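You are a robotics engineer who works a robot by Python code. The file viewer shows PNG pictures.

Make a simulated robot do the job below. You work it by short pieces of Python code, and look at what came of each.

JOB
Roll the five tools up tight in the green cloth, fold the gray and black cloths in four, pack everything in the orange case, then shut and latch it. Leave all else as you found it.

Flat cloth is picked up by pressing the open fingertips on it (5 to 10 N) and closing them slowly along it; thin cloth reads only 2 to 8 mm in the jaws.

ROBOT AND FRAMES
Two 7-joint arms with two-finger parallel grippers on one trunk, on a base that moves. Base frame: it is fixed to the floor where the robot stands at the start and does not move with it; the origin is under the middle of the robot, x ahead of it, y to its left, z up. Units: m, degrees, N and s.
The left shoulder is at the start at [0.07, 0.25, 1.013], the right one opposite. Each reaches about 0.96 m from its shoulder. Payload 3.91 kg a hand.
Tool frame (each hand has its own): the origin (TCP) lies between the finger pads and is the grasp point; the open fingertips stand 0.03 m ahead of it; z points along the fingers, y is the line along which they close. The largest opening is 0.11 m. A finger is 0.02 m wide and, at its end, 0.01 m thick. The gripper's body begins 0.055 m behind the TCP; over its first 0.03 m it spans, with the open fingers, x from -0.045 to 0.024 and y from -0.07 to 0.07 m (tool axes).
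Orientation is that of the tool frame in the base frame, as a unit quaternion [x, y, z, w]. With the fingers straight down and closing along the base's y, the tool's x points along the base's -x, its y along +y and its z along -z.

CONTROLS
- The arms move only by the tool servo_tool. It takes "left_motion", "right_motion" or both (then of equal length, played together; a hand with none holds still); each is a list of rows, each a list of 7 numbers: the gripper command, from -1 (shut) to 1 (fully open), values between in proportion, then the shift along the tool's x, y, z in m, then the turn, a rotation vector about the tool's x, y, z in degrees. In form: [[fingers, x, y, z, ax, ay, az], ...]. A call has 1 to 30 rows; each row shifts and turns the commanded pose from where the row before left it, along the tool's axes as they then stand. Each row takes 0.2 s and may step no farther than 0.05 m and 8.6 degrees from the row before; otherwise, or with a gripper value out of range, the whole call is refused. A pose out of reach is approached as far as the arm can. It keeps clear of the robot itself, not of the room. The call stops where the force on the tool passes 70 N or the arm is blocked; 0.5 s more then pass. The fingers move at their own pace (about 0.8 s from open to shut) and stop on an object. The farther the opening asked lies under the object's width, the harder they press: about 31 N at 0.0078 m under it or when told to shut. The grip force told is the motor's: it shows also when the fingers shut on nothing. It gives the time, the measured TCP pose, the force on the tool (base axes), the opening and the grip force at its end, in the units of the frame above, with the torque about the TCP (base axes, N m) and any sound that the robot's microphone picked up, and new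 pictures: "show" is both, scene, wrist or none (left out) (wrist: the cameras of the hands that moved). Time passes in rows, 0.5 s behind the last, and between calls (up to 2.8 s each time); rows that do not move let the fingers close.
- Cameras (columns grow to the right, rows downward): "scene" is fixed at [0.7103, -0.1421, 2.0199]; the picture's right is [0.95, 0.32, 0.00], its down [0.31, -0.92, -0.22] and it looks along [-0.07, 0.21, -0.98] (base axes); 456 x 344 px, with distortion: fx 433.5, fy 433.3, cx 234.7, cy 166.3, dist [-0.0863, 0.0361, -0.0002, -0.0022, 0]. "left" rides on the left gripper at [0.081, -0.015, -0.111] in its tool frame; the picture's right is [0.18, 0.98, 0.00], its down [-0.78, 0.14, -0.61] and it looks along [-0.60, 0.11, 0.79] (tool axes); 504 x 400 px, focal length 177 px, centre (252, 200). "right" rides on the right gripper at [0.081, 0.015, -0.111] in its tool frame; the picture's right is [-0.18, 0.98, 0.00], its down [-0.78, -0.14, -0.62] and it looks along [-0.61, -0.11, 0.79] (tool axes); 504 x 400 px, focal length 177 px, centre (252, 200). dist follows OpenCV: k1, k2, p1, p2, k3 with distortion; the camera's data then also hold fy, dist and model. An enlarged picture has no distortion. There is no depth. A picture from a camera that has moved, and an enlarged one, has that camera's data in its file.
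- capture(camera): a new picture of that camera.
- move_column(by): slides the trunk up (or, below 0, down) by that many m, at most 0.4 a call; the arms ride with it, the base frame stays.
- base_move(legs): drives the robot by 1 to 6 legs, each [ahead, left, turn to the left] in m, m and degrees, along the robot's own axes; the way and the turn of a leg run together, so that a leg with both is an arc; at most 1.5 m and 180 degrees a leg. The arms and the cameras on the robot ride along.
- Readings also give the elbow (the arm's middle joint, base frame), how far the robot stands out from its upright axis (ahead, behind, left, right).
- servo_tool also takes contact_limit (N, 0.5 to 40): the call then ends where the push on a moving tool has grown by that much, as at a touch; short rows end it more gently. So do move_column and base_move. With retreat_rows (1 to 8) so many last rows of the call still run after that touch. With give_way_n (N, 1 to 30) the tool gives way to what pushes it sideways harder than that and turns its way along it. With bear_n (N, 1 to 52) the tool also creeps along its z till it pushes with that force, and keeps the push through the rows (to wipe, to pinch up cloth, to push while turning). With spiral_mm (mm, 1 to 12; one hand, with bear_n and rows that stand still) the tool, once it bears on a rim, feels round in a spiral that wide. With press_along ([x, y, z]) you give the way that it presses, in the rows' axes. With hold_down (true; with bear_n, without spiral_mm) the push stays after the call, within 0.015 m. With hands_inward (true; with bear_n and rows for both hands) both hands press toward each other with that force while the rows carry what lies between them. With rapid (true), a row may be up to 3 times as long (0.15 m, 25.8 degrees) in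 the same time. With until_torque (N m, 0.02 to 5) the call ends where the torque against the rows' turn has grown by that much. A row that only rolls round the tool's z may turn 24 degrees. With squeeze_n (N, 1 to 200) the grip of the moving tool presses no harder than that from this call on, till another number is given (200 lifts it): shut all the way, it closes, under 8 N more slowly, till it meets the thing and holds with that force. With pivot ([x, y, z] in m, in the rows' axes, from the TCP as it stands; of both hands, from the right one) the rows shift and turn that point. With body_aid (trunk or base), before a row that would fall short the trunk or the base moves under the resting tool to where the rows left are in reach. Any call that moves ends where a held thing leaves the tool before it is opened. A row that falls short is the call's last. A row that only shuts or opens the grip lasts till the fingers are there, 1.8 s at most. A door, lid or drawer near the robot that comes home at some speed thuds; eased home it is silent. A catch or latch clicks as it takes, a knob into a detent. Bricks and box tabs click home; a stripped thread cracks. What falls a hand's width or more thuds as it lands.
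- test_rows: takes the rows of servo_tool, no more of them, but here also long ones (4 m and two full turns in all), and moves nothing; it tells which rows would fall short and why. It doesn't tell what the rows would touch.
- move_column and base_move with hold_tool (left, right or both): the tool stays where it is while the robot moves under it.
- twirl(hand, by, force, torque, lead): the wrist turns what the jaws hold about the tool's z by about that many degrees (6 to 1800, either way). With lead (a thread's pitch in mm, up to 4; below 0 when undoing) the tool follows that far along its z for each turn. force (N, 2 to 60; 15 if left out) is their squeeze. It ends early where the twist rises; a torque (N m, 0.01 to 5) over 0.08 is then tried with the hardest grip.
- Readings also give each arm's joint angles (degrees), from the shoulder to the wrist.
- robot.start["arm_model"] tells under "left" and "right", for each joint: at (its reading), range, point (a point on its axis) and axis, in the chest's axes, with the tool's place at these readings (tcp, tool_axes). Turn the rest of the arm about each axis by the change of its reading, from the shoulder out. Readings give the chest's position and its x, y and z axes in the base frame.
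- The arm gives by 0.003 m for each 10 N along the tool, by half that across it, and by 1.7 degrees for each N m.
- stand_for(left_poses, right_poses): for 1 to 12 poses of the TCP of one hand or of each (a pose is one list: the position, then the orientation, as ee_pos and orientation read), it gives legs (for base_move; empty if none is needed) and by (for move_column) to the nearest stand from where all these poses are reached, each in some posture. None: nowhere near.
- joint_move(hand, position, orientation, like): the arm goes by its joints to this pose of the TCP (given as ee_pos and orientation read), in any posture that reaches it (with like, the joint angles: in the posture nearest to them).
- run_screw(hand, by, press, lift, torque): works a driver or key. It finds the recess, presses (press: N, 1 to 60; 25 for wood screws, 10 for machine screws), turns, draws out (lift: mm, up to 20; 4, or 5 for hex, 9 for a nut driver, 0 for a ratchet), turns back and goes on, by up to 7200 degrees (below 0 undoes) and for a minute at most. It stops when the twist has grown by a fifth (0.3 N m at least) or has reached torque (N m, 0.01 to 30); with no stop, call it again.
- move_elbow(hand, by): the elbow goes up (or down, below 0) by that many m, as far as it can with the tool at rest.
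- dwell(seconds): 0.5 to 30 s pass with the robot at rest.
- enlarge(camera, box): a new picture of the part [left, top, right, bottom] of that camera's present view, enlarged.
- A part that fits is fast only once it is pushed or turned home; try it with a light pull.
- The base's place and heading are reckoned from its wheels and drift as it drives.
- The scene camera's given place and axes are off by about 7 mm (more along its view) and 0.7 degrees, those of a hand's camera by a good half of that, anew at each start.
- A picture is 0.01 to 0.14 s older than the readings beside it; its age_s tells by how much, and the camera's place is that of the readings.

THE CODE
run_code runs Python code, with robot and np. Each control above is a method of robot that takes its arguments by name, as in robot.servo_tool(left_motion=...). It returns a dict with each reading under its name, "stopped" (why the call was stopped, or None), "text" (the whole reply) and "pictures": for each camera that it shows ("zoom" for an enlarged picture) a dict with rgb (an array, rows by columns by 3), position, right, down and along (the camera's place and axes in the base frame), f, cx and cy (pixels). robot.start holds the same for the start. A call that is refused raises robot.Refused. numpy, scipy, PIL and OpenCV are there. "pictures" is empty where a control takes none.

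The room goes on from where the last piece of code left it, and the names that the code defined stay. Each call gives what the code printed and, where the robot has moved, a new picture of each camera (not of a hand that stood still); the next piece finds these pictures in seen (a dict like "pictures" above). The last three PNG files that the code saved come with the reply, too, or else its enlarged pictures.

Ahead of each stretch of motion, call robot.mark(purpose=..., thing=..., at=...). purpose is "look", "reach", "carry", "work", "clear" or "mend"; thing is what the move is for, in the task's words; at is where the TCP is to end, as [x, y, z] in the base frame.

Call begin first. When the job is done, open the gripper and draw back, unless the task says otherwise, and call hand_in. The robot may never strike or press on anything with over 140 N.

Request:
begin()

```text
The code runs in /workdir/runs/start0.
clock: 0.0
left_ee_pos: [0.4075, 0.1149, 1.3512]
left_orientation: [0.002, 1.0, -0.002, 0.002]
left_force: [0.0, 0.0, 0.0]
left_wrist_torque: [0.0, 0.0, 0.0]
left_gripper_width: 0.1101
left_finger_force: 0.0
left_joint angles: [159.3, 21.4, -109.6, 74.0, -30.0, 115.4, -124.8]
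left_elbow: [0.21, 0.379, 1.3659]
right_ee_pos: [0.4426, -0.2404, 1.2909]
right_orientation: [0.003, 1.0, 0.002, -0.004]
right_force: [0.0, 0.0, 0.0]
right_wrist_torque: [0.0, 0.0, 0.0]
right_gripper_width: 0.1101
right_finger_force: 0.0
right_joint angles: [164.4, 33.2, -126.7, 84.4, -33.9, 110.0, -138.8]
right_elbow: [0.174, -0.4559, 1.3409]
trunk travel left (down, up): [-0.448, 0.492]
robot x, y, heading: [0.0001, 0.001, -0.1]
stands out: [0.5, 0.29, 0.46, 0.54]
chest position: [0.0026, -0.0003, 1.0132]
chest axes: [[1.0, 0.0, -0.0026], [0.0, 1.0, 0.0004], [0.0026, -0.0004, 1.0]]
at 0 s; pictures: scene, right, left
```

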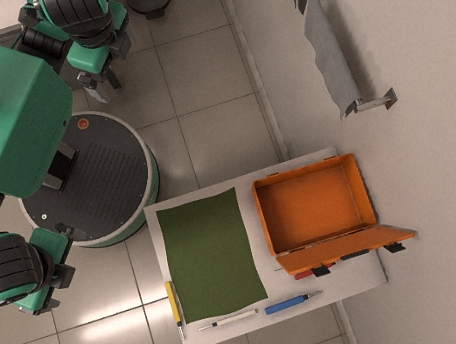

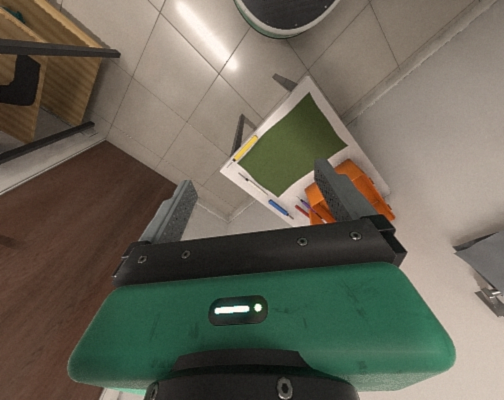

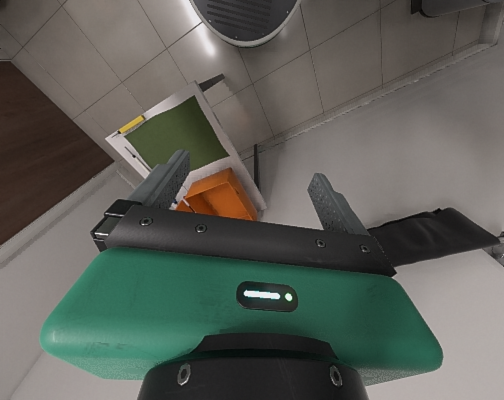

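```python
from PIL import Image
import json
print(robot.start.keys())
for k,v in robot.start['pictures'].items():
    print(k,{a:(b if a!='rgb' else b.shape) for a,b in v.items()})
print(robot.start['arm_model'])
r=robot.enlarge(camera='scene',box=[130,130,430,344])
print(r.keys()); print(r['text'])
z=r['pictures']['zoom']; print({a:(b if a!='rgb' else b.shape) for a,b in z.items()})
Image.fromarray(z['rgb']).save('z1.png')
r=robot.enlarge(camera='scene',box=[256,0,456,150])
Image.fromarray(r['pictures']['zoom']['rgb']).save('z2.png')
r=robot.enlarge(camera='right',box=[200,60,420,240])
Image.fromarray(r['pictures']['zoom']['rgb']).save('z3.png')
```

```text
dict_keys(['stopped', 'text', 'clock', 'left_ee_pos', 'left_orientation', 'left_force', 'left_wrist_torque', 'left_gripper_width', 'left_finger_force', 'left_joint angles', 'left_elbow', 'right_ee_pos', 'right_orientation', 'right_force', 'right_wrist_torque', 'right_gripper_width', 'right_finger_force', 'right_joint angles', 'right_elbow', 'trunk travel left (down, up)', 'robot x, y, heading', 'stands out', 'chest position', 'chest axes', 'pictures', 'arm_model'])
scene {'position': array([ 0.7103, -0.1421,  2.0199]), 'right': array([0.9481, 0.318 , 0.    ]), 'down': array([ 0.3101, -0.9245, -0.2215]), 'along': array([-0.0704,  0.21  , -0.9752]), 'f': 433.5, 'cx': 234.7, 'cy': 166.3, 'fy': 433.3, 'dist': array([-0.0863,  0.0361, -0.0002, -0.0022,  0.    ]), 'model': 'radial', 'age_s': 0.076, 'rgb': (344, 456, 3)}
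right {'position': array([ 0.3632, -0.2252,  1.4019]), 'right': array([0.1819, 0.9834, 0.0022]), 'down': array([ 0.7816, -0.1459,  0.6065]), 'along': array([ 0.5968, -0.1085, -0.7951]), 'f': 177.3, 'cx': 252.0, 'cy': 200.0, 'age_s': 0.053, 'rgb': (400, 504, 3)}
left {'position': array([0.327 , 0.0999, 1.461 ]), 'right': array([-0.1753,  0.9846, -0.0029]), 'down': array([0.7752, 0.1399, 0.616 ]), 'along': array([ 0.6069,  0.1057, -0.7877]), 'f': 177.3, 'cx': 252.0, 'cy': 200.0, 'age_s': 0.048, 'rgb': (400, 504, 3)}
{'left': {'at': [159.28, 21.45, -109.61, 73.98, -29.97, 115.45, -124.76], 'range': [[-66.0, 170.0], [-23.0, 147.0], [-147.0, 147.0], [2.0, 144.0], [-164.0, 164.0], [-115.0, 115.0], [-172.0, 172.0]], 'point': [[0.0673, 0.1748, 0.0004], [0.0673, 0.2504, 0.0004], [0.1066, 0.2944, 0.105], [0.2068, 0.3793, 0.353], [0.2709, 0.3034, 0.4204], [0.3989, 0.1168, 0.5305], [0.3993, 0.1165, 0.4755]], 'axis': [[0.0, -1.0, 0.0004], [-0.9363, 0.0002, 0.3513], [-0.327, -0.366, -0.8713], [0.8388, 0.3122, -0.446], [-0.5086, 0.7416, -0.4374], [0.8237, 0.5671, 0.0037], [-0.008, 0.005, 1.0]], 'slides': [False, False, False, False, False, False, False], 'tcp': [0.4004, 0.1158, 0.3405], 'tool_axes': [[-1.0, 0.0037, -0.008], [0.0038, 1.0, -0.005], [0.008, -0.005, -1.0]]}, 'right': {'at': [164.43, 33.19, -126.71, 84.41, -33.94, 110.03, -138.83], 'range': [[-66.0, 170.0], [-23.0, 147.0], [-147.0, 147.0], [2.0, 144.0], [-164.0, 164.0], [-115.0, 115.0], [-172.0, 172.0]], 'point': [[0.0673, -0.174, 0.0006], [0.0673, -0.2496, 0.0006], [0.094, -0.3152, 0.0975], [0.1702, -0.455, 0.3287], [0.2575, -0.3944, 0.3846], [0.4364, -0.2398, 0.4705], [0.4362, -0.2397, 0.4155]], 'axis': [[0.0, -1.0, 0.0004], [0.964, -0.0001, -0.2659], [0.2225, -0.547, 0.807], [-0.6858, 0.5005, 0.5284], [0.7113, 0.6145, 0.3412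], [-0.6549, 0.7557, 0.0043], [-0.0039, 0.0023, -1.0]], 'slides': [False, False, False, False, False, False, False], 'tcp': [0.4357, -0.2394, 0.2805], 'tool_axes': [[-1.0, 0.0045, 0.0039], [0.0045, 1.0, 0.0023], [-0.0039, 0.0023, -1.0]]}}
dict_keys(['stopped', 'text', '1.48 times; it has an f, cx and cy of its own', 'pictures'])
1.48 times; it has an f, cx and cy of its own
{'position': array([ 0.7103, -0.1421,  2.0199]), 'right': array([0.9481, 0.318 , 0.    ]), 'down': array([ 0.3101, -0.9245, -0.2215]), 'along': array([-0.0704,  0.21  , -0.9752]), 'f': 641.5, 'cx': 157.2, 'cy': 71.2, 'age_s': 0.076, 'rgb': (347, 456, 3)}
at 0 s; pictures: z1.png, z2.png, z3.png
```

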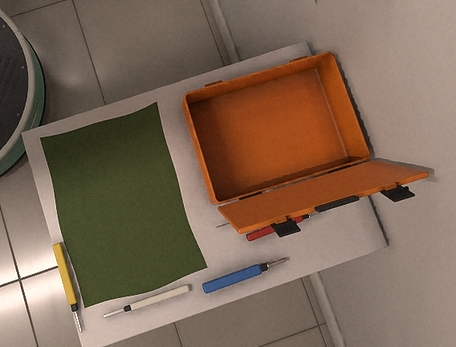

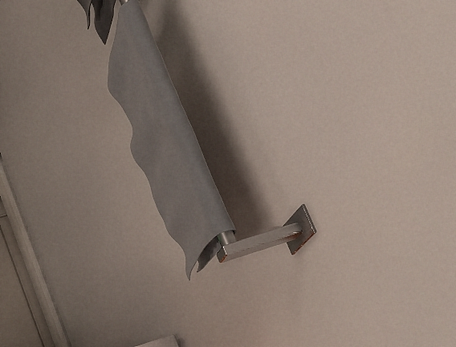

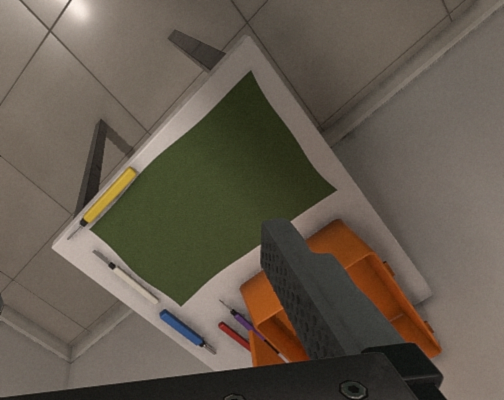

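```python
import cv2
from scipy.spatial.transform import Rotation as R
def ray(p,u,v):
    if 'dist' in p:
        K=np.array([[p['f'],0,p['cx']],[0,p.get('fy',p['f']),p['cy']],[0,0,1.]])
        x,y=cv2.undistortPoints(np.array([[[u,v]]],float),K,np.array(p['dist']))[0,0]
    else:
        x=(u-p['cx'])/p['f']; y=(v-p['cy'])/p['f']
    d=np.array(p['along'])+x*np.array(p['right'])+y*np.array(p['down'])
    return np.array(p['position']),d/np.linalg.norm(d)
def onz(p,u,v,z):
    o,d=ray(p,u,v); return o+d*(z-o[2])/d[2]
def proj(p,X):
    X=np.atleast_2d(np.array(X,float))-np.array(p['position'])
    a=X@np.array(p['along']); x=X@np.array(p['right'])/a; y=X@np.array(p['down'])/a
    if 'dist' in p:
        k1,k2,p1,p2,k3=p['dist']; r2=x*x+y*y; s=1+k1*r2+k2*r2*r2+k3*r2**3
        x,y=x*s+2*p1*x*y+p2*(r2+2*x*x), y*s+p1*(r2+2*y*y)+2*p2*x*y
    return np.stack([x*p['f']+p['cx'],y*p.get('fy',p['f'])+p['cy']],-1)
def tri(*obs):
    A=np.zeros((3,3));b=np.zeros(3);rs=[]
    for p,u,v in obs:
        o,d=ray(p,u,v);M=np.eye(3)-np.outer(d,d);A+=M;b+=M@o;rs.append((o,M))
    X=np.linalg.solve(A,b)
    return X.round(4),[round(float(np.linalg.norm(M@(X-o))),4) for o,M in rs]
def zoom(cam,box):
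    return robot.enlarge(camera=cam,box=[int(b) for b in box])['pictures']['zoom']
def mosaic(cam,box,k=4,tile=None):
    # undistorted hi-res picture from tiles
    base=robot.capture(camera=cam)['pictures'][cam]
    H,W=base['rgb'].shape[:2]
    tw,th=int(W/k),int(H/k)
    l,t,r_,b=box
    f=base['f']*k
    cs=[]
    for (u,v) in [(l,t),(r_,t),(l,b),(r_,b)]:
        o,d=ray(base,u,v); a=d@base['along']; cs.append([d@base['right']/a,d@base['down']/a])
    cs=np.array(cs); x0,y0=cs.min(0); x1,y1=cs.max(0)
    Wo,Ho=int((x1-x0)*f),int((y1-y0)*f)
    out=np.zeros((Ho,Wo,3),np.float32); wt=np.zeros((Ho,Wo),np.float32)
    nx=max(1,int(np.ceil((r_-l-8)/(tw-8)))); ny=max(1,int(np.ceil((b-t-8)/(th-8))))
    xs=np.linspace(l,max(l,r_-tw),nx); ys=np.linspace(t,max(t,b-th),ny)
    uu,vv=np.meshgrid(np.arange(Wo)/f+x0,np.arange(Ho)/f+y0)
    for x in xs:
        for y in ys:
            x=min(x,W-tw); y=min(y,H-th)
            z=zoom(cam,[x,y,x+tw,y+th])
            mx=(uu*z['f']+z['cx']).astype(np.float32); my=(vv*z['f']+z['cy']).astype(np.float32)
            h,w=z['rgb'].shape[:2]
            ww=np.clip(np.minimum(np.minimum(mx,w-1-mx),np.minimum(my,h-1-my)),0,20)
            out+=cv2.remap(z['rgb'],mx,my,cv2.INTER_LINEAR).astype(np.float32)*ww[...,None]; wt+=ww
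    out=(out/np.maximum(wt,1e-6)[...,None]).clip(0,255).astype(np.uint8)
    return dict(rgb=out,position=base['position'],right=base['right'],down=base['down'],along=base['along'],f=f,cx=-x0*f,cy=-y0*f)
def save(p,name,g=1.0):
    a=p['rgb'] if isinstance(p,dict) else p
    if g!=1.0: a=(255*(a/255.)**g).astype(np.uint8)
    Image.fromarray(a).save(name)
S0=mosaic('scene',[135,135,425,344],4); save(S0,'s0.png',0.8)
R0=mosaic('right',[200,60,420,240],5); save(R0,'r0.png',0.8)
L0=mosaic('left',[90,60,290,240],5); save(L0,'l0.png',0.8)
print(S0['rgb'].shape,R0['rgb'].shape,L0['rgb'].shape)
```

```text
(860, 1190, 3) (899, 1100, 3) (900, 1000, 3)
at 0 s; pictures: s0.png, r0.png, l0.png
```

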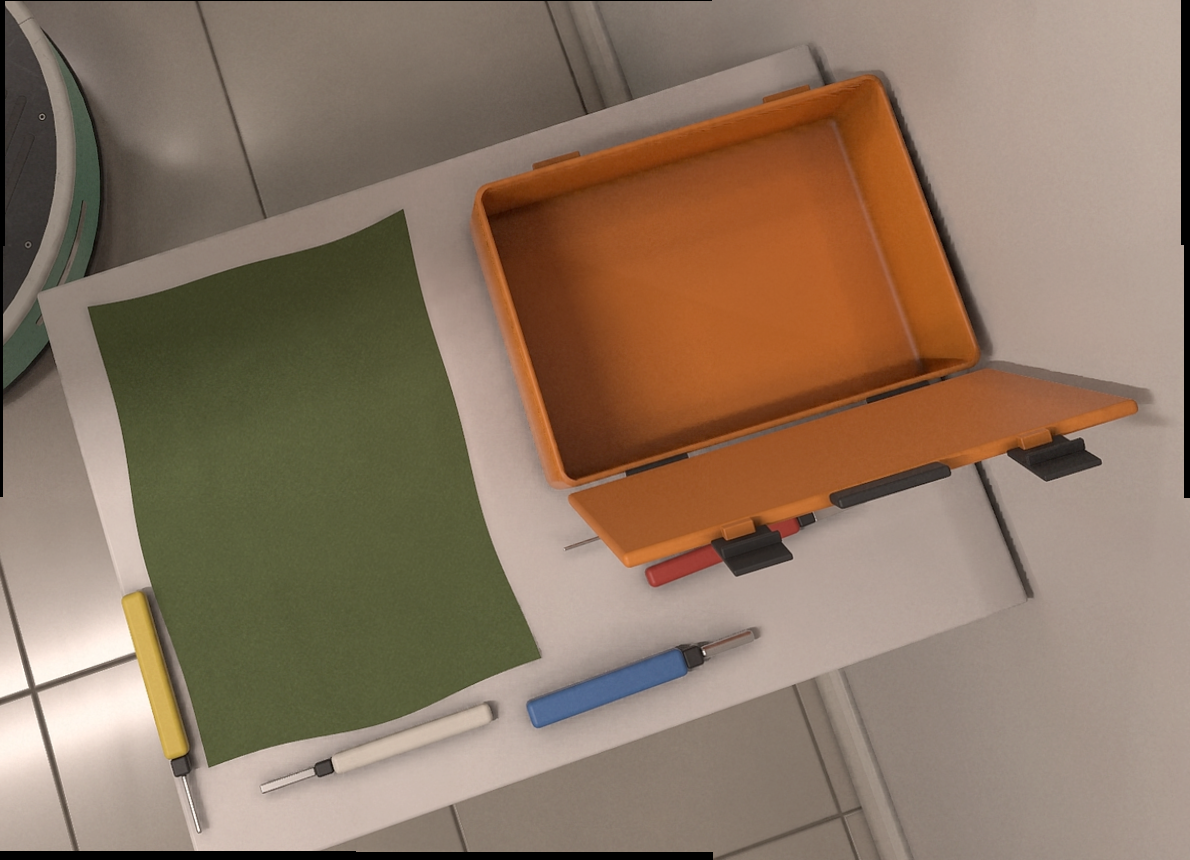

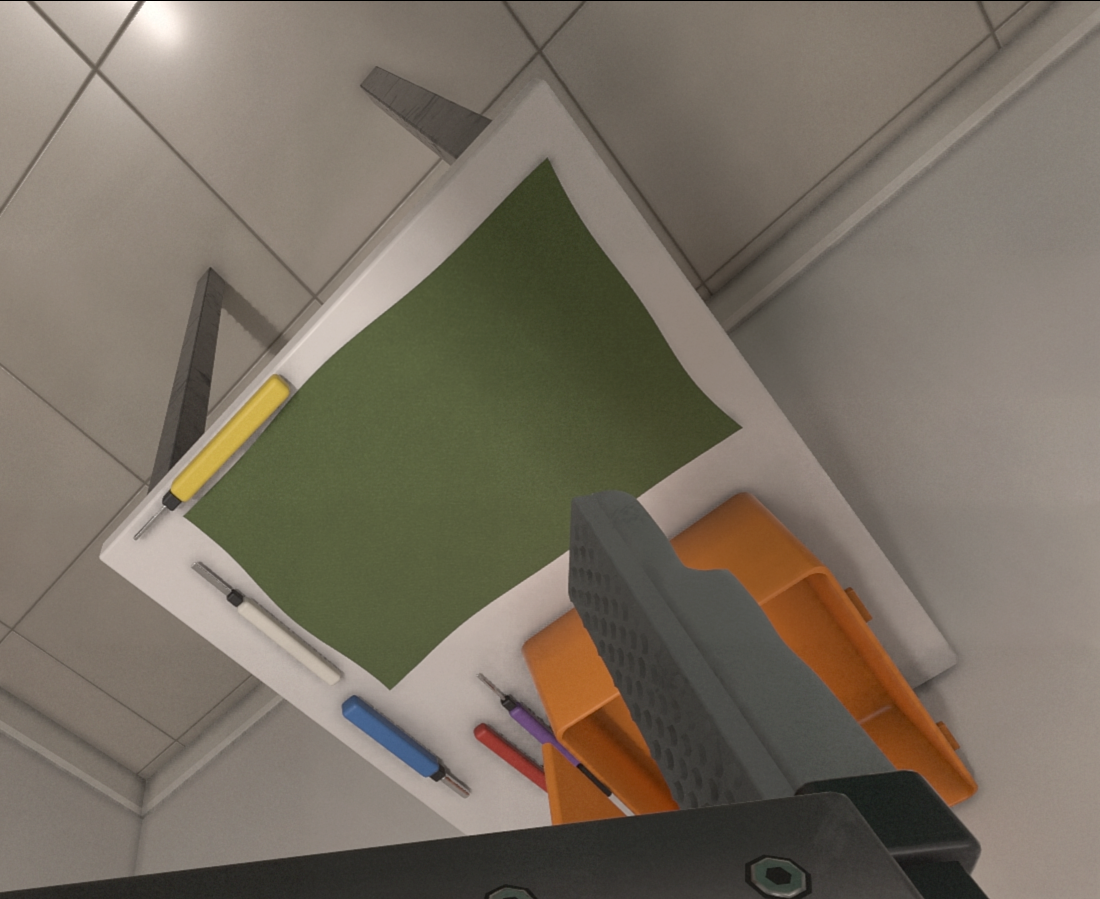

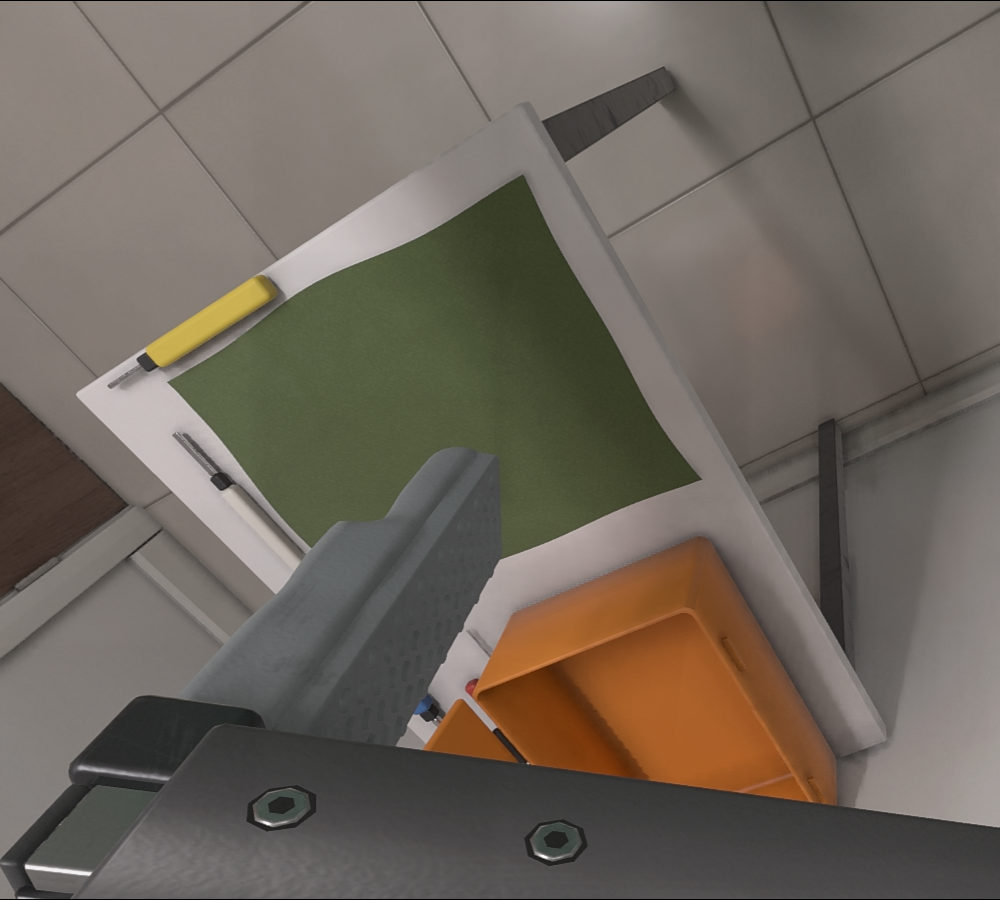

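```python
print('cloth c1',tri((S0,88,307),(R0,549,158),(L0,524,175)))
print('cloth c2',tri((S0,403,209),(R0,742,428),(L0,703,480)))
print('cloth c3',tri((S0,541,657),(R0,391,689)))
print('cloth c4',tri((S0,209,767),(R0,184,516),(L0,168,382)))
print('table c1',tri((S0,40,293),(R0,541,80),(L0,524,103)))
print('table c2',tri((S0,808,45),(R0,957,660),(L0,886,738)))
print('table c4',tri((R0,101,556),(L0,77,394)))
print('case top near-left',tri((S0,480,190),(R0,822,567),(L0,692,610)))
print('case top near-hinge',tri((S0,566,483),(R0,560,738),(L0,476,694)))
print('case top far-left',tri((S0,877,76),(R0,975,792)))
print('lid corner',tri((S0,570,495),(R0,545,743),(L0,461,701)))
print('yellow tip',tri((S0,199,831),(R0,136,538),(L0,109,386)))
print('white tip',tri((S0,262,790),(R0,195,565),(L0,177,434)))
print('purple tip',tri((S0,565,548),(R0,480,675),(L0,469,632)))
S1=mosaic('scene',[270,0,420,135],5); save(S1,'s1.png',0.8)
L1=mosaic('left',[340,150,504,330],5); save(L1,'l1.png',0.6)
R1=mosaic('right',[400,190,504,350],5); save(R1,'r1.png',0.8)
```

```text
cloth c1 (array([ 0.4506, -0.0709,  0.7965]), [0.0024, 0.0056, 0.0056])
cloth c2 (array([0.6401, 0.0651, 0.7959]), [0.0008, 0.0046, 0.0044])
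cloth c3 (array([ 0.826 , -0.1968,  0.7974]), [0.0008, 0.0008])
cloth c4 (array([ 0.6354, -0.3349,  0.7939]), [0.002, 0.0049, 0.0061])
table c1 (array([ 0.4123, -0.0726,  0.7856]), [0.0017, 0.0057, 0.0058])
table c2 (array([0.883 , 0.274 , 0.7903]), [0.0018, 0.0041, 0.0043])
table c4 (array([ 0.65  , -0.3988,  0.8055]), [0.0044, 0.0044])
case top near-left (array([0.6902, 0.0734, 0.9084]), [0.0003, 0.0041, 0.0038])
case top near-hinge (array([ 0.7986, -0.0871,  0.9107]), [0.0007, 0.0052, 0.0053])
case top far-left (array([0.9158, 0.2264, 0.9119]), [0.0024, 0.0024])
lid corner (array([ 0.8028, -0.0963,  0.9131]), [0.0022, 0.0028, 0.0031])
yellow tip (array([ 0.6429, -0.3734,  0.8015]), [0.0023, 0.005, 0.0065])
white tip (array([ 0.6742, -0.3358,  0.7988]), [0.0022, 0.0053, 0.006])
purple tip (array([ 0.8184, -0.1239,  0.8013]), [0.0014, 0.0033, 0.0043])
at 0 s; pictures: s1.png, l1.png, r1.png
```

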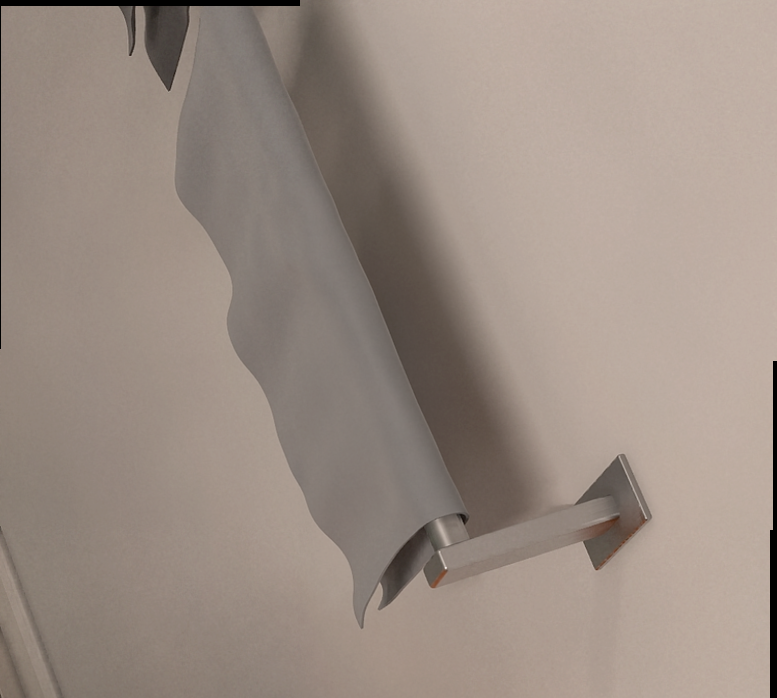

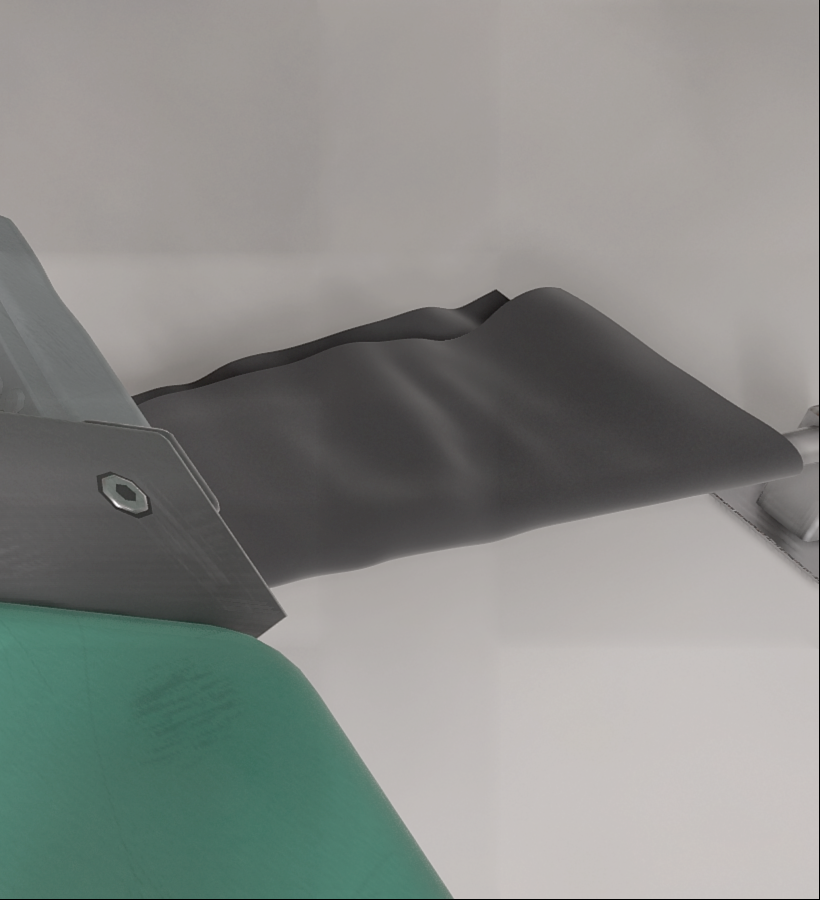

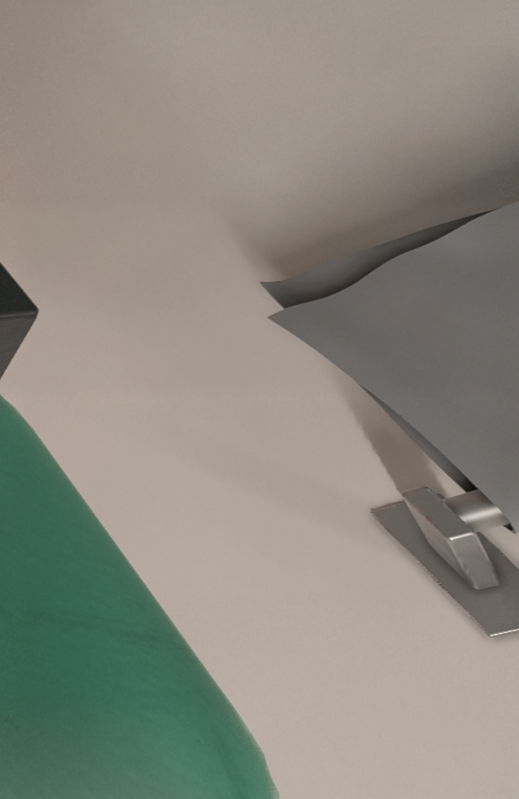

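```python
ZT=0.796
a=onz(S0,40,293,ZT); b=onz(S0,808,45,ZT); c=onz(S0,1030,598,ZT); d=onz(S0,197,850,ZT)
print(a,b,c,d)
print(np.degrees(np.arctan2(*(b-a)[1::-1])),np.degrees(np.arctan2(*(c-b)[1::-1])),np.degrees(np.arctan2(*(d-a)[1::-1])),np.linalg.norm(b-a),np.linalg.norm(c-b))
TH=np.radians(36.0)
U=np.array([np.cos(TH),np.sin(TH),0]);V=np.array([-np.sin(TH),np.cos(TH),0]);Z=np.array([0,0,1.])
O=np.array([a[0],a[1],0.])
def T(u,v,z): return O+u*U+v*V+z*Z
def toT(X):
    X=np.array(X)-O; return np.array([X@U,X@V,X[2]]).round(4)
def ortho(p,z=ZT,ur=(-0.05,0.65),vr=(-0.47,0.05),s=1600,grid=0.05,g=0.8,name=None):
    us=np.arange(ur[0],ur[1],1/s); vs=np.arange(vr[1],vr[0],-1/s)
    uu,vv=np.meshgrid(us,vs)
    X=O+uu[...,None]*U+vv[...,None]*V+z*Z
    m=proj(p,X.reshape(-1,3)).reshape(*uu.shape,2).astype(np.float32)
    im=cv2.remap(p['rgb'],m[...,0],m[...,1],cv2.INTER_LINEAR)
    im=(255*(im/255.)**g).astype(np.uint8)
    ov=im.copy()
    for u in np.arange(np.ceil(ur[0]/grid)*grid,ur[1],grid):
        x=int((u-ur[0])*s); cv2.line(ov,(x,0),(x,im.shape[0]),(0,255,255),1); cv2.putText(im,'%.2f'%u,(x+2,12),0,0.42,(255,255,0),1)
    for v in np.arange(np.ceil(vr[0]/grid)*grid,vr[1],grid):
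        y=int((vr[1]-v)*s); cv2.line(ov,(0,y),(im.shape[1],y),(0,255,255),1); cv2.putText(im,'%.2f'%v,(2,y-2),0,0.42,(255,255,0),1)
    im=cv2.addWeighted(im,0.75,ov,0.25,0)
    if name: Image.fromarray(im).save(name)
    return im
ortho(S0,name='o1.png'); ortho(R0,name='o2.png')
for n,o in dict(graycorner=[(S1,362,628),(R1,268,317)],grayback=[(S1,381,609),(R1,261,283)],brk_top=[(S1,447,573),(R1,448,540)],plate=[(S1,651,517),(R1,490,637)],plate2=[(S1,597,570),(R1,371,510)]).items():
    X,e=tri(*o); print(n,X,toT(X),e)
print('lid top corners'); 
print(toT([0,0,0]), toT([0.6902, 0.0734, 0.9084]),toT([ 0.7986, -0.0871,  0.9107]),toT([0.9158, 0.2264, 0.9119]),toT([ 0.8028, -0.0963,  0.9131]))
```

```text
[ 0.41524264 -0.07474331  0.796     ] [0.88204503 0.27391591 0.796     ] [ 1.13073069 -0.05488425  0.796     ] [ 0.64753334 -0.38670092  0.796     ]
36.756409345856795 -52.89822014744096 -53.32779501945982 0.582638588172082 0.41225489792762154
graycorner [0.8369 0.2188 1.1236] [ 0.5137 -0.0104  1.1236] [0.0028, 0.0028]
grayback [0.8462 0.2404 1.0981] [0.5339 0.0016 1.0981] [0.0028, 0.0028]
brk_top [0.8476 0.2083 1.2281] [ 0.5162 -0.0251  1.2281] [0.003, 0.003]
plate [0.9128 0.2461 1.2452] [ 0.5911 -0.0329  1.2452] [0.004, 0.004]
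plate2 [0.9116 0.246  1.1891] [ 0.5901 -0.0323  1.1891] [0.0031, 0.0031]
lid top corners
[-0.292   0.3045  0.    ] [ 0.3095 -0.0418  0.9084] [ 0.3029 -0.2353  0.9107] [ 0.582  -0.0506  0.9119] [ 0.3009 -0.2452  0.9131]
at 0 s; pictures: o1.png, o2.png
```

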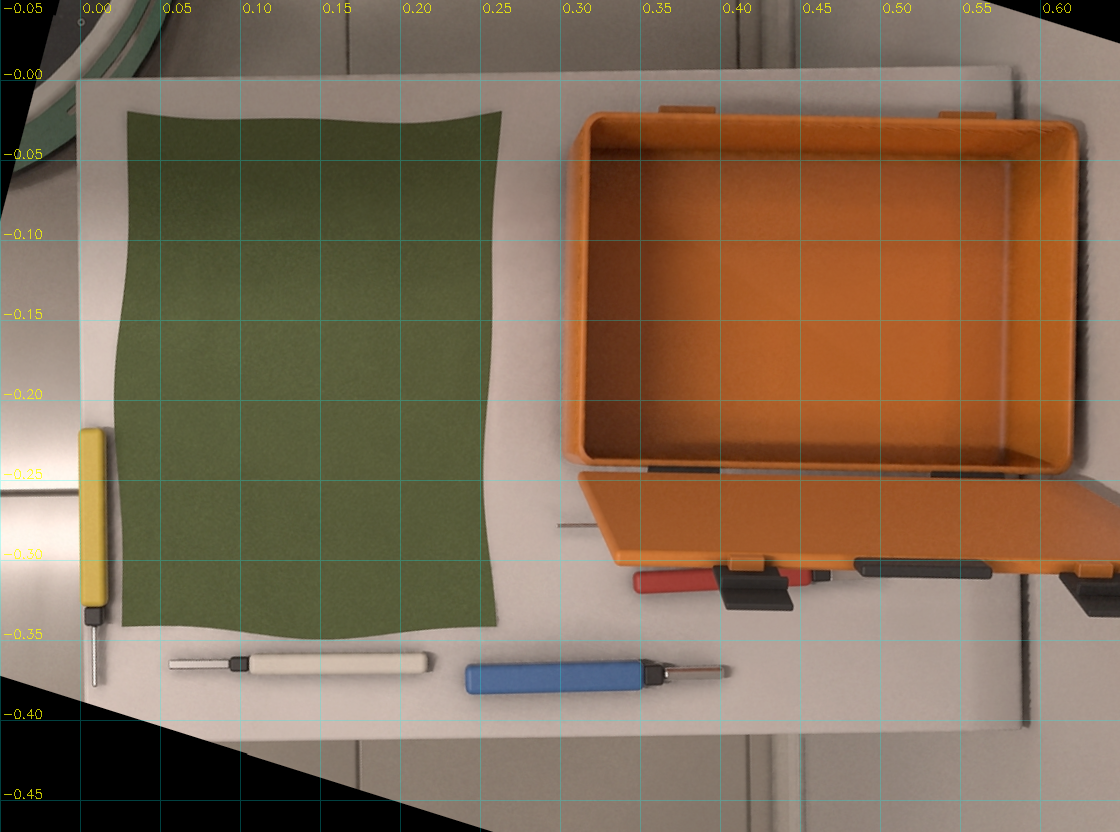

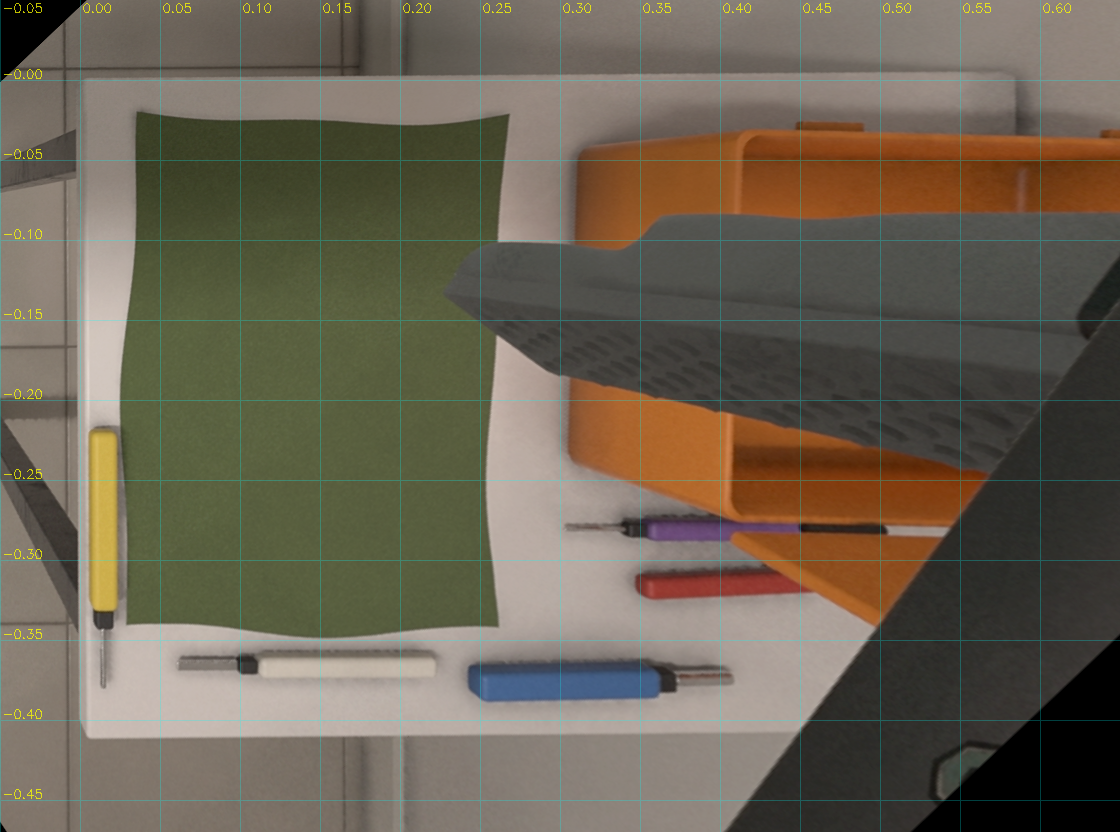

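```python
import time
A=mosaic('scene',[0,0,150,344],3); save(A,'a.png',0.7)
B=mosaic('scene',[255,215,425,325],6); save(B,'b.png',0.7)
C=mosaic('right',[215,125,335,235],6); save(C,'c.png',0.8)
```

```text
at 0 s; pictures: a.png, b.png, c.png
```

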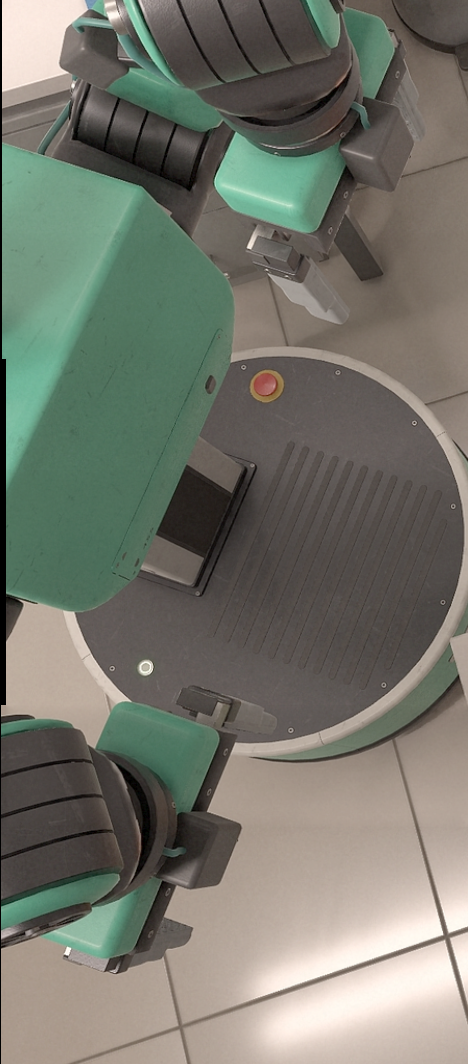

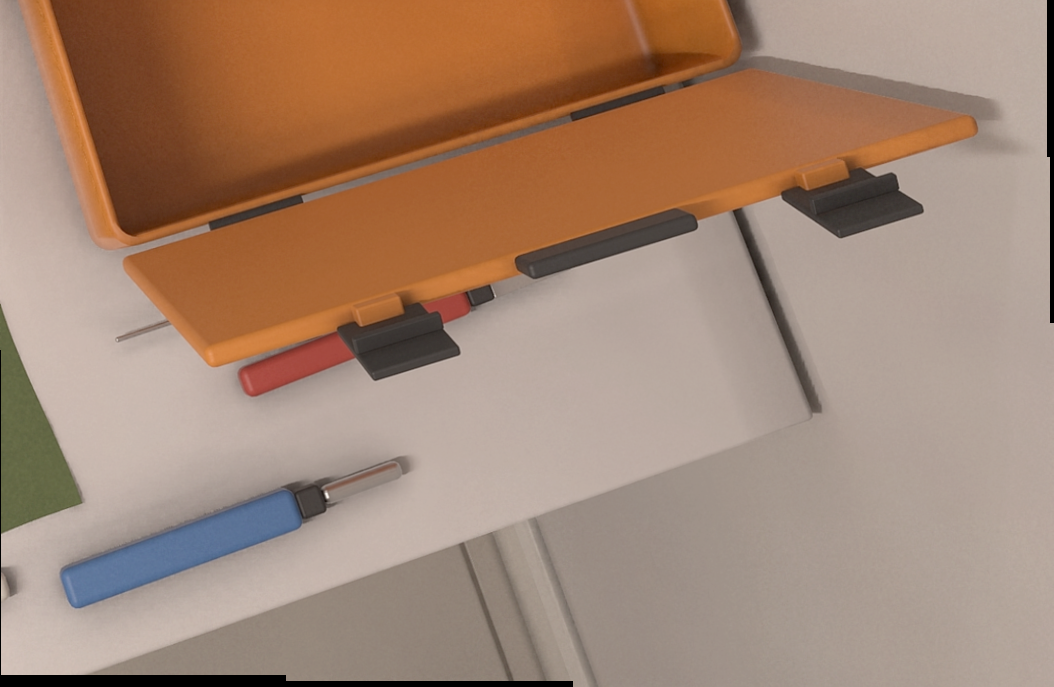

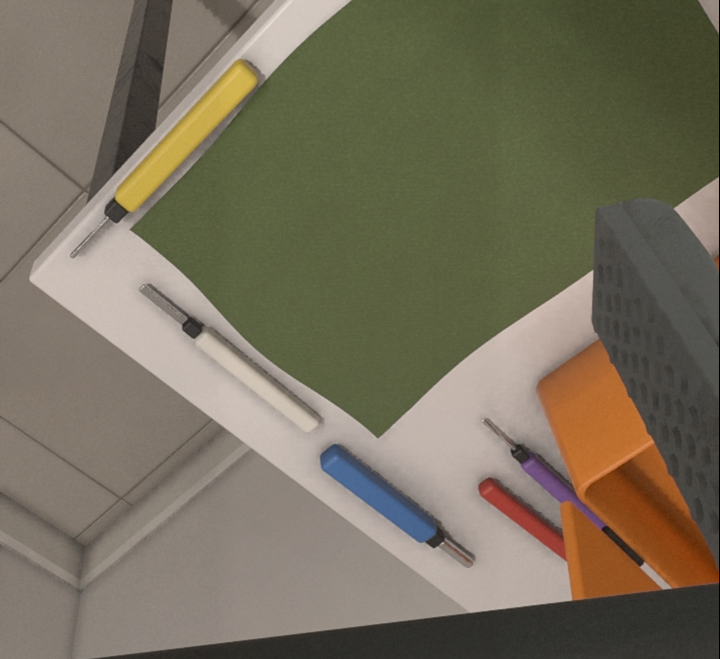

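```python
TH=np.radians(36.5)
U=np.array([np.cos(TH),np.sin(TH),0]);V=np.array([-np.sin(TH),np.cos(TH),0])
P0=robot.start['pictures']
ortho(P0['right'],z=0,ur=(-1.4,0.8),vr=(-1.6,0.8),s=380,grid=0.2,name='f1.png')
ortho(P0['left'],z=0,ur=(-1.4,0.8),vr=(-1.0,1.4),s=380,grid=0.2,name='f2.png')
ortho(P0['scene'],z=0,ur=(-1.0,0.8),vr=(-1.0,1.4),s=380,grid=0.2,name='f3.png')
```

```text
at 0 s; pictures: f1.png, f2.png, f3.png
```

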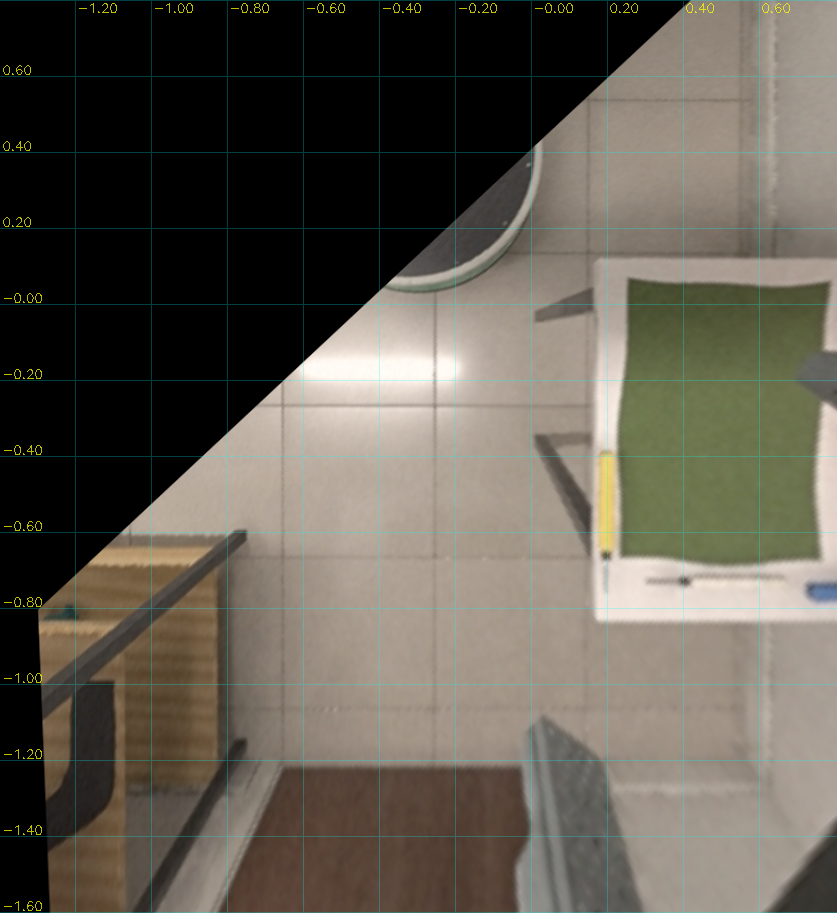

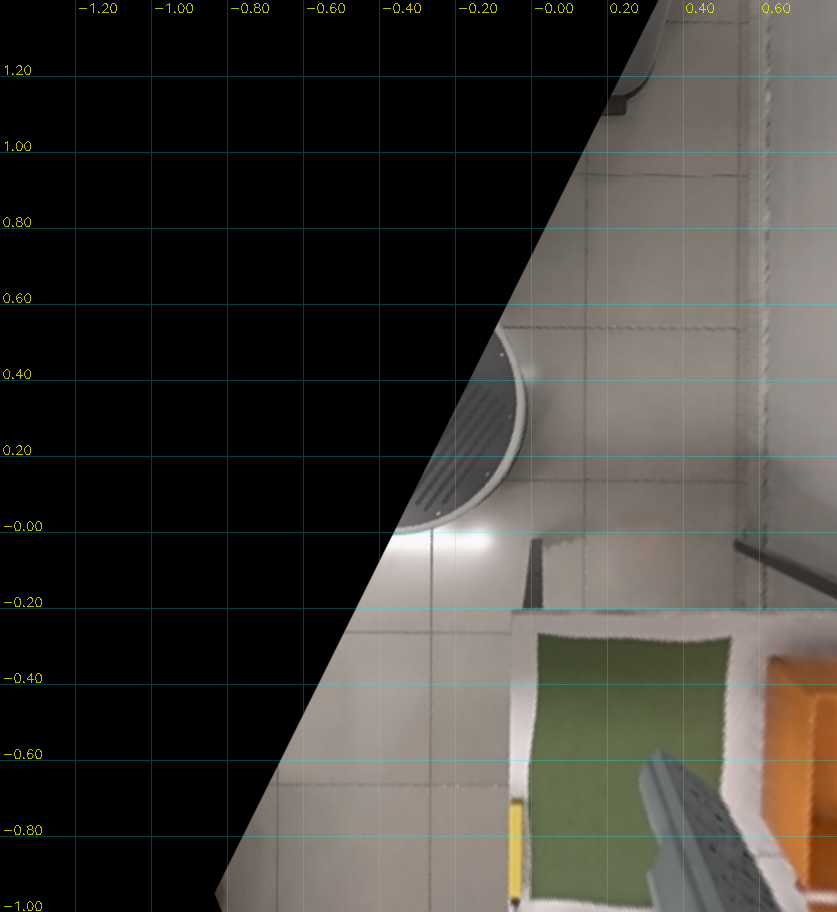

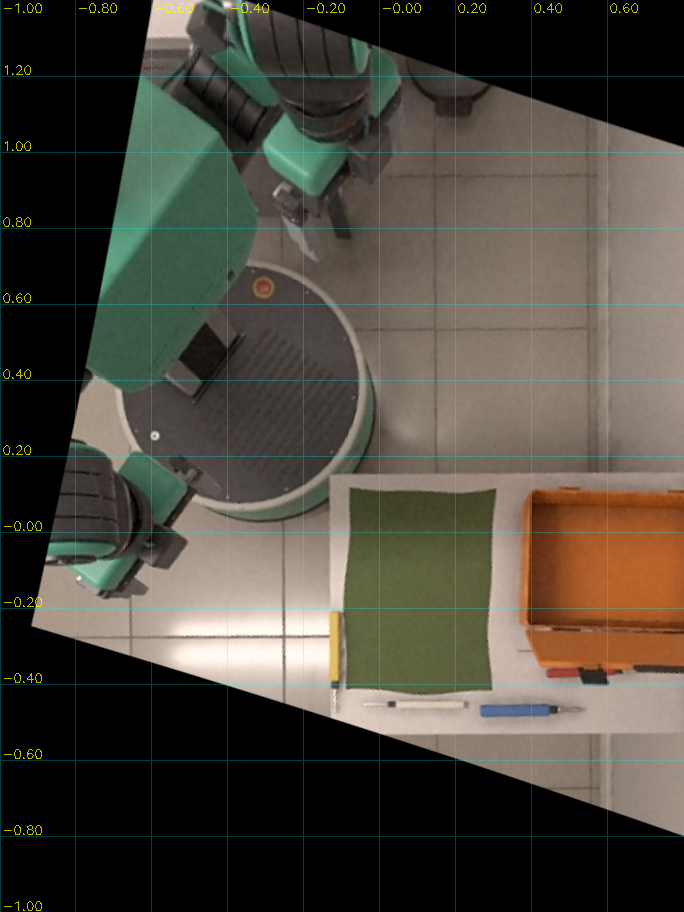

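```python
from scipy.optimize import least_squares
AM=robot.start['arm_model']
def rotm(a,t):
    K=np.array([[0,-a[2],a[1]],[a[2],0,-a[0]],[-a[1],a[0],0]]); return np.eye(3)+np.sin(t)*K+(1-np.cos(t))*K@K
_M={}
for h in AM:
    m=AM[h]; ax=np.array(m['axis']); ax/=np.linalg.norm(ax,axis=1)[:,None]
    _M[h]=(np.array(m['at']),np.array(m['point']),ax,np.array(m['tcp']),R.from_matrix(np.array(m['tool_axes']).T).as_matrix(),np.array(m['range']))
def fk(h,q,jac=False):
    at,pt,ax,tcp,Rt,rg=_M[h]; Rr=np.eye(3); t=np.zeros(3); P=[];A=[]
    for i in range(7):
        P.append(Rr@pt[i]+t); A.append(Rr@ax[i])
        Ri=rotm(ax[i],np.radians(q[i]-at[i])); t=t+Rr@(pt[i]-Ri@pt[i]); Rr=Rr@Ri
    p=Rr@tcp+t; P=np.array(P);A=np.array(A)
    if jac: return p,Rr@Rt,P,np.vstack([np.cross(A,p-P).T,A.T])
    return p,Rr@Rt,P
def ik(h,p,Rm,q0,it=80,center=0.05):
    rg=_M[h][5]; q=np.array(q0,float); mid=rg.mean(1); half=(rg[:,1]-rg[:,0])/2
    for k in range(it):
        pp,RR,P,J=fk(h,q,True); e=np.r_[p-pp,0.3*R.from_matrix(Rm@RR.T).as_rotvec()]; J=J*np.array([1,1,1,.3,.3,.3])[:,None]
        Ji=J.T@np.linalg.inv(J@J.T+1e-4*np.eye(6)); dq=Ji@e
        if k<it-15: dq+=(np.eye(7)-Ji@J)@(-center*((q-mid)/half)**3*3)
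        s=np.abs(dq).max(); dq*=min(1,0.3/max(s,1e-9))
        q=np.clip(q+np.degrees(dq),rg[:,0],rg[:,1])
    pp,RR,P=fk(h,q)
    return q,np.linalg.norm(p-pp)+0.3*np.linalg.norm(R.from_matrix(Rm@RR.T).as_rotvec()),P
def RT(): return np.array([U,V,Z]).T
def ori(yaw=0,lean=0,tilt=0):
    # table frame; yaw 0: fingers down, closing along v, camera toward -u. lean>0: body toward -u ; tilt>0: body toward -v
    B=np.diag([-1.,1,-1])
    return RT()@R.from_euler('x',tilt,degrees=True).as_matrix()@R.from_euler('y',-lean,degrees=True).as_matrix()@R.from_euler('z',yaw,degrees=True).as_matrix()@B
def inchest(p,Rm,st):
    u,v,hd,zc=st; c=T(u,v,zc); Rb=R.from_euler('z',TH+np.radians(hd)).as_matrix()
    return Rb.T@(p-c),Rb.T@Rm
seeds={'left':[[40,30,-30,90,0,40,0],[90,50,-90,80,-30,80,-90],[159,21,-110,74,-30,115,-125],[60,50,-60,80,60,-60,60]],'right':[[40,30,-30,90,0,40,0],[90,50,-90,80,-30,80,-90],[164,33,-127,84,-34,110,-139],[60,50,-60,80,60,-60,60]]}
def best(h,p,Rm,st):
    pc,Rc=inchest(p,Rm,st); rg=_M[h][5]; out=[]
    for s in seeds[h]:
        q,e,P=ik(h,pc,Rc,s); out.append((round(e,3),-round(float(np.minimum(q-rg[:,0],rg[:,1]-q).min())),q.round().astype(int).tolist(),(P[3]+[0,0,st[3]]).round(2).tolist()))
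    return sorted(out)[0]
tests=[('right','purple',T(.33,-.28,.82),ori(0,58,0)),('right','purple180',T(.33,-.28,.82),ori(180,58,0)),('right','red',T(.38,-.32,.83),ori(0,25,20)),('right','blue',T(.31,-.375,.83),ori()),('right','yellow',T(.01,-.28,.83),ori(90)),('right','yellow-',T(.01,-.28,.83),ori(-90)),
('right','roll+',T(.14,-.2,.83),ori(0,0,50)),('right','roll-',T(.14,-.2,.83),ori(0,0,-40)),('left','roll+',T(.14,-.2,.83),ori(0,0,50)),('left','roll-',T(.14,-.2,.83),ori(0,0,-40)),
('left','far pinch',T(.21,-.03,.83),ori(180,0,0)),('right','near pinch',T(.07,-.03,.83),ori(0,15,0)),('left','case',T(.45,-.14,.86),ori(0,10,0)),('left','latch',T(.52,0,.92),ori(0,30,-60))]
for st in [(-.33,-.17,0,1.15),(-.33,-.17,0,1.35),(-.33,0.05,-25,1.25)]:
    print(st)
    for h,n,p,Rm in tests: print('  ',h,n,best(h,p,Rm,st))
```

```text
(-0.33, -0.17, 0, 1.15)
   right purple (np.float64(0.0), -40, [33, 24, -52, 104, -6, -70, 58], [0.28, -0.4, 0.85])
   right purple180 (np.float64(0.0), -40, [59, 33, -87, 104, 3, -71, -94], [0.37, -0.45, 0.98])
   right red (np.float64(0.0), -52, [76, 38, -93, 87, -111, 48, -120], [0.39, -0.48, 1.07])
   right blue (np.float64(0.0), -38, [82, 37, -98, 86, -95, 77, -129], [0.4, -0.47, 1.1])
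   right yellow (np.float64(0.0), -9, [72, 37, -98, 135, 67, -87, 9], [0.38, -0.48, 1.05])
   right yellow- (np.float64(0.0), -9, [77, 37, -103, 135, -112, 83, 11], [0.39, -0.47, 1.07])
   right roll+ (np.float64(0.0), -30, [36, 38, -55, 114, 79, -58, 54], [0.27, -0.48, 0.89])
   right roll- (np.float64(0.0), -16, [94, -1, -121, 94, -86, 99, -87], [0.47, -0.23, 1.17])
   left roll+ (np.float64(0.0), -7, [90, -13, -122, 79, -82, 108, -90], [0.45, 0.14, 1.14])
   left roll- (np.float64(0.0), -32, [45, 29, -64, 112, 68, -66, 68], [0.33, 0.43, 0.9])
   left far pinch (np.float64(0.0), -37, [82, 36, -99, 105, -100, 78, 70], [0.4, 0.47, 1.1])
   right near pinch (np.float64(0.0), -21, [73, -2, -97, 105, 57, -93, 108], [0.45, -0.22, 1.03])
   left case (np.float64(0.0), -28, [84, 5, -98, 47, -96, 73, -136], [0.47, 0.26, 1.11])
   left latch (np.float64(0.0), -43, [56, 20, -32, 53, 87, -56, 18], [0.39, 0.38, 0.95])
(-0.33, -0.17, 0, 1.35)
   right purple (np.float64(0.0), -39, [21, 16, -50, 78, -26, -45, 68], [0.22, -0.34, 0.99])
   right purple180 (np.float64(0.0), -47, [38, 24, -79, 78, -19, -53, -89], [0.3, -0.39, 1.06])
   right red (np.float64(0.0), -47, [41, 24, -57, 66, 49, -48, 37], [0.32, -0.39, 1.08])
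   right blue (np.float64(0.0), -39, [50, 27, -71, 67, 58, -76, 39], [0.35, -0.41, 1.12])
   right yellow (np.float64(0.0), -29, [35, 36, -85, 115, 38, -84, -10], [0.26, -0.47, 1.08])
   right yellow- (np.float64(0.0), -28, [49, 35, -101, 115, -136, 76, -1], [0.32, -0.46, 1.13])
   right roll+ (np.float64(0.0), -52, [21, 29, -53, 90, 78, -51, 27], [0.21, -0.43, 1.02])
   right roll- (np.float64(0.0), -19, [67, -3, -122, 72, -108, 96, -93], [0.43, -0.21, 1.19])
   left roll+ (np.float64(0.0), -7, [61, -16, -122, 52, -108, 106, -99], [0.4, 0.12, 1.16])
   left roll- (np.float64(0.0), -50, [52, 27, -97, 90, -105, 32, -122], [0.35, 0.41, 1.12])
   left far pinch (np.float64(0.0), -48, [60, 30, -98, 87, -116, 67, 64], [0.37, 0.43, 1.17])
   right near pinch (np.float64(0.0), -22, [29, -1, -78, 87, 14, -91, 78], [0.27, -0.22, 1.0])
   left case (np.float64(0.01), 0, [65, -16, -30, 2, 18, -58, 20], [0.42, 0.13, 1.21])
   left latch (np.float64(0.003), -3, [60, 5, 1, 5, 76, -55, -28], [0.42, 0.28, 1.17])
(-0.33, 0.05, -25, 1.25)
   right purple (np.float64(0.0), -39, [40, 16, -60, 74, 9, -34, 40], [0.33, -0.34, 0.96])
   right purple180 (np.float64(0.0), -44, [60, 21, -94, 74, 3, -32, -102], [0.4, -0.37, 1.06])
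   right red (np.float64(0.0), -28, [59, 5, -55, 37, 68, -58, -3], [0.42, -0.27, 1.05])
   right blue (np.float64(0.0), -29, [64, 6, -66, 37, 59, -82, 3], [0.43, -0.27, 1.08])
   right yellow (np.float64(0.0), -30, [56, 42, -86, 114, 59, -83, -42], [0.33, -0.5, 1.08])
   right yellow- (np.float64(0.0), -30, [64, 42, -96, 114, -118, 77, -38], [0.35, -0.5, 1.11])
   right roll+ (np.float64(0.0), -42, [42, 26, -60, 81, 97, -73, 11], [0.32, -0.41, 0.98])
   right roll- (np.float64(0.0), -21, [83, -2, -125, 85, -111, 92, -110], [0.46, -0.22, 1.19])
   left roll+ (np.float64(0.0), -2, [71, -16, -115, 43, -91, 113, -92], [0.42, 0.12, 1.12])
   left roll- (np.float64(0.0), -43, [31, 22, -58, 101, 44, -59, 82], [0.27, 0.39, 0.94])
   left far pinch (np.float64(0.0), -40, [67, 37, -95, 101, -112, 75, 93], [0.37, 0.48, 1.12])
   right near pinch (np.float64(0.0), -27, [74, 4, -114, 107, -129, 71, -91], [0.45, -0.26, 1.14])
   left case (np.float64(0.0), -36, [76, 13, -98, 45, -101, 68, -119], [0.45, 0.32, 1.16])
   left latch (np.float64(0.0), -58, [37, 35, -32, 72, 76, -34, 40], [0.28, 0.47, 1.0])
at 0 s; pictures: none, as the robot has not moved
```

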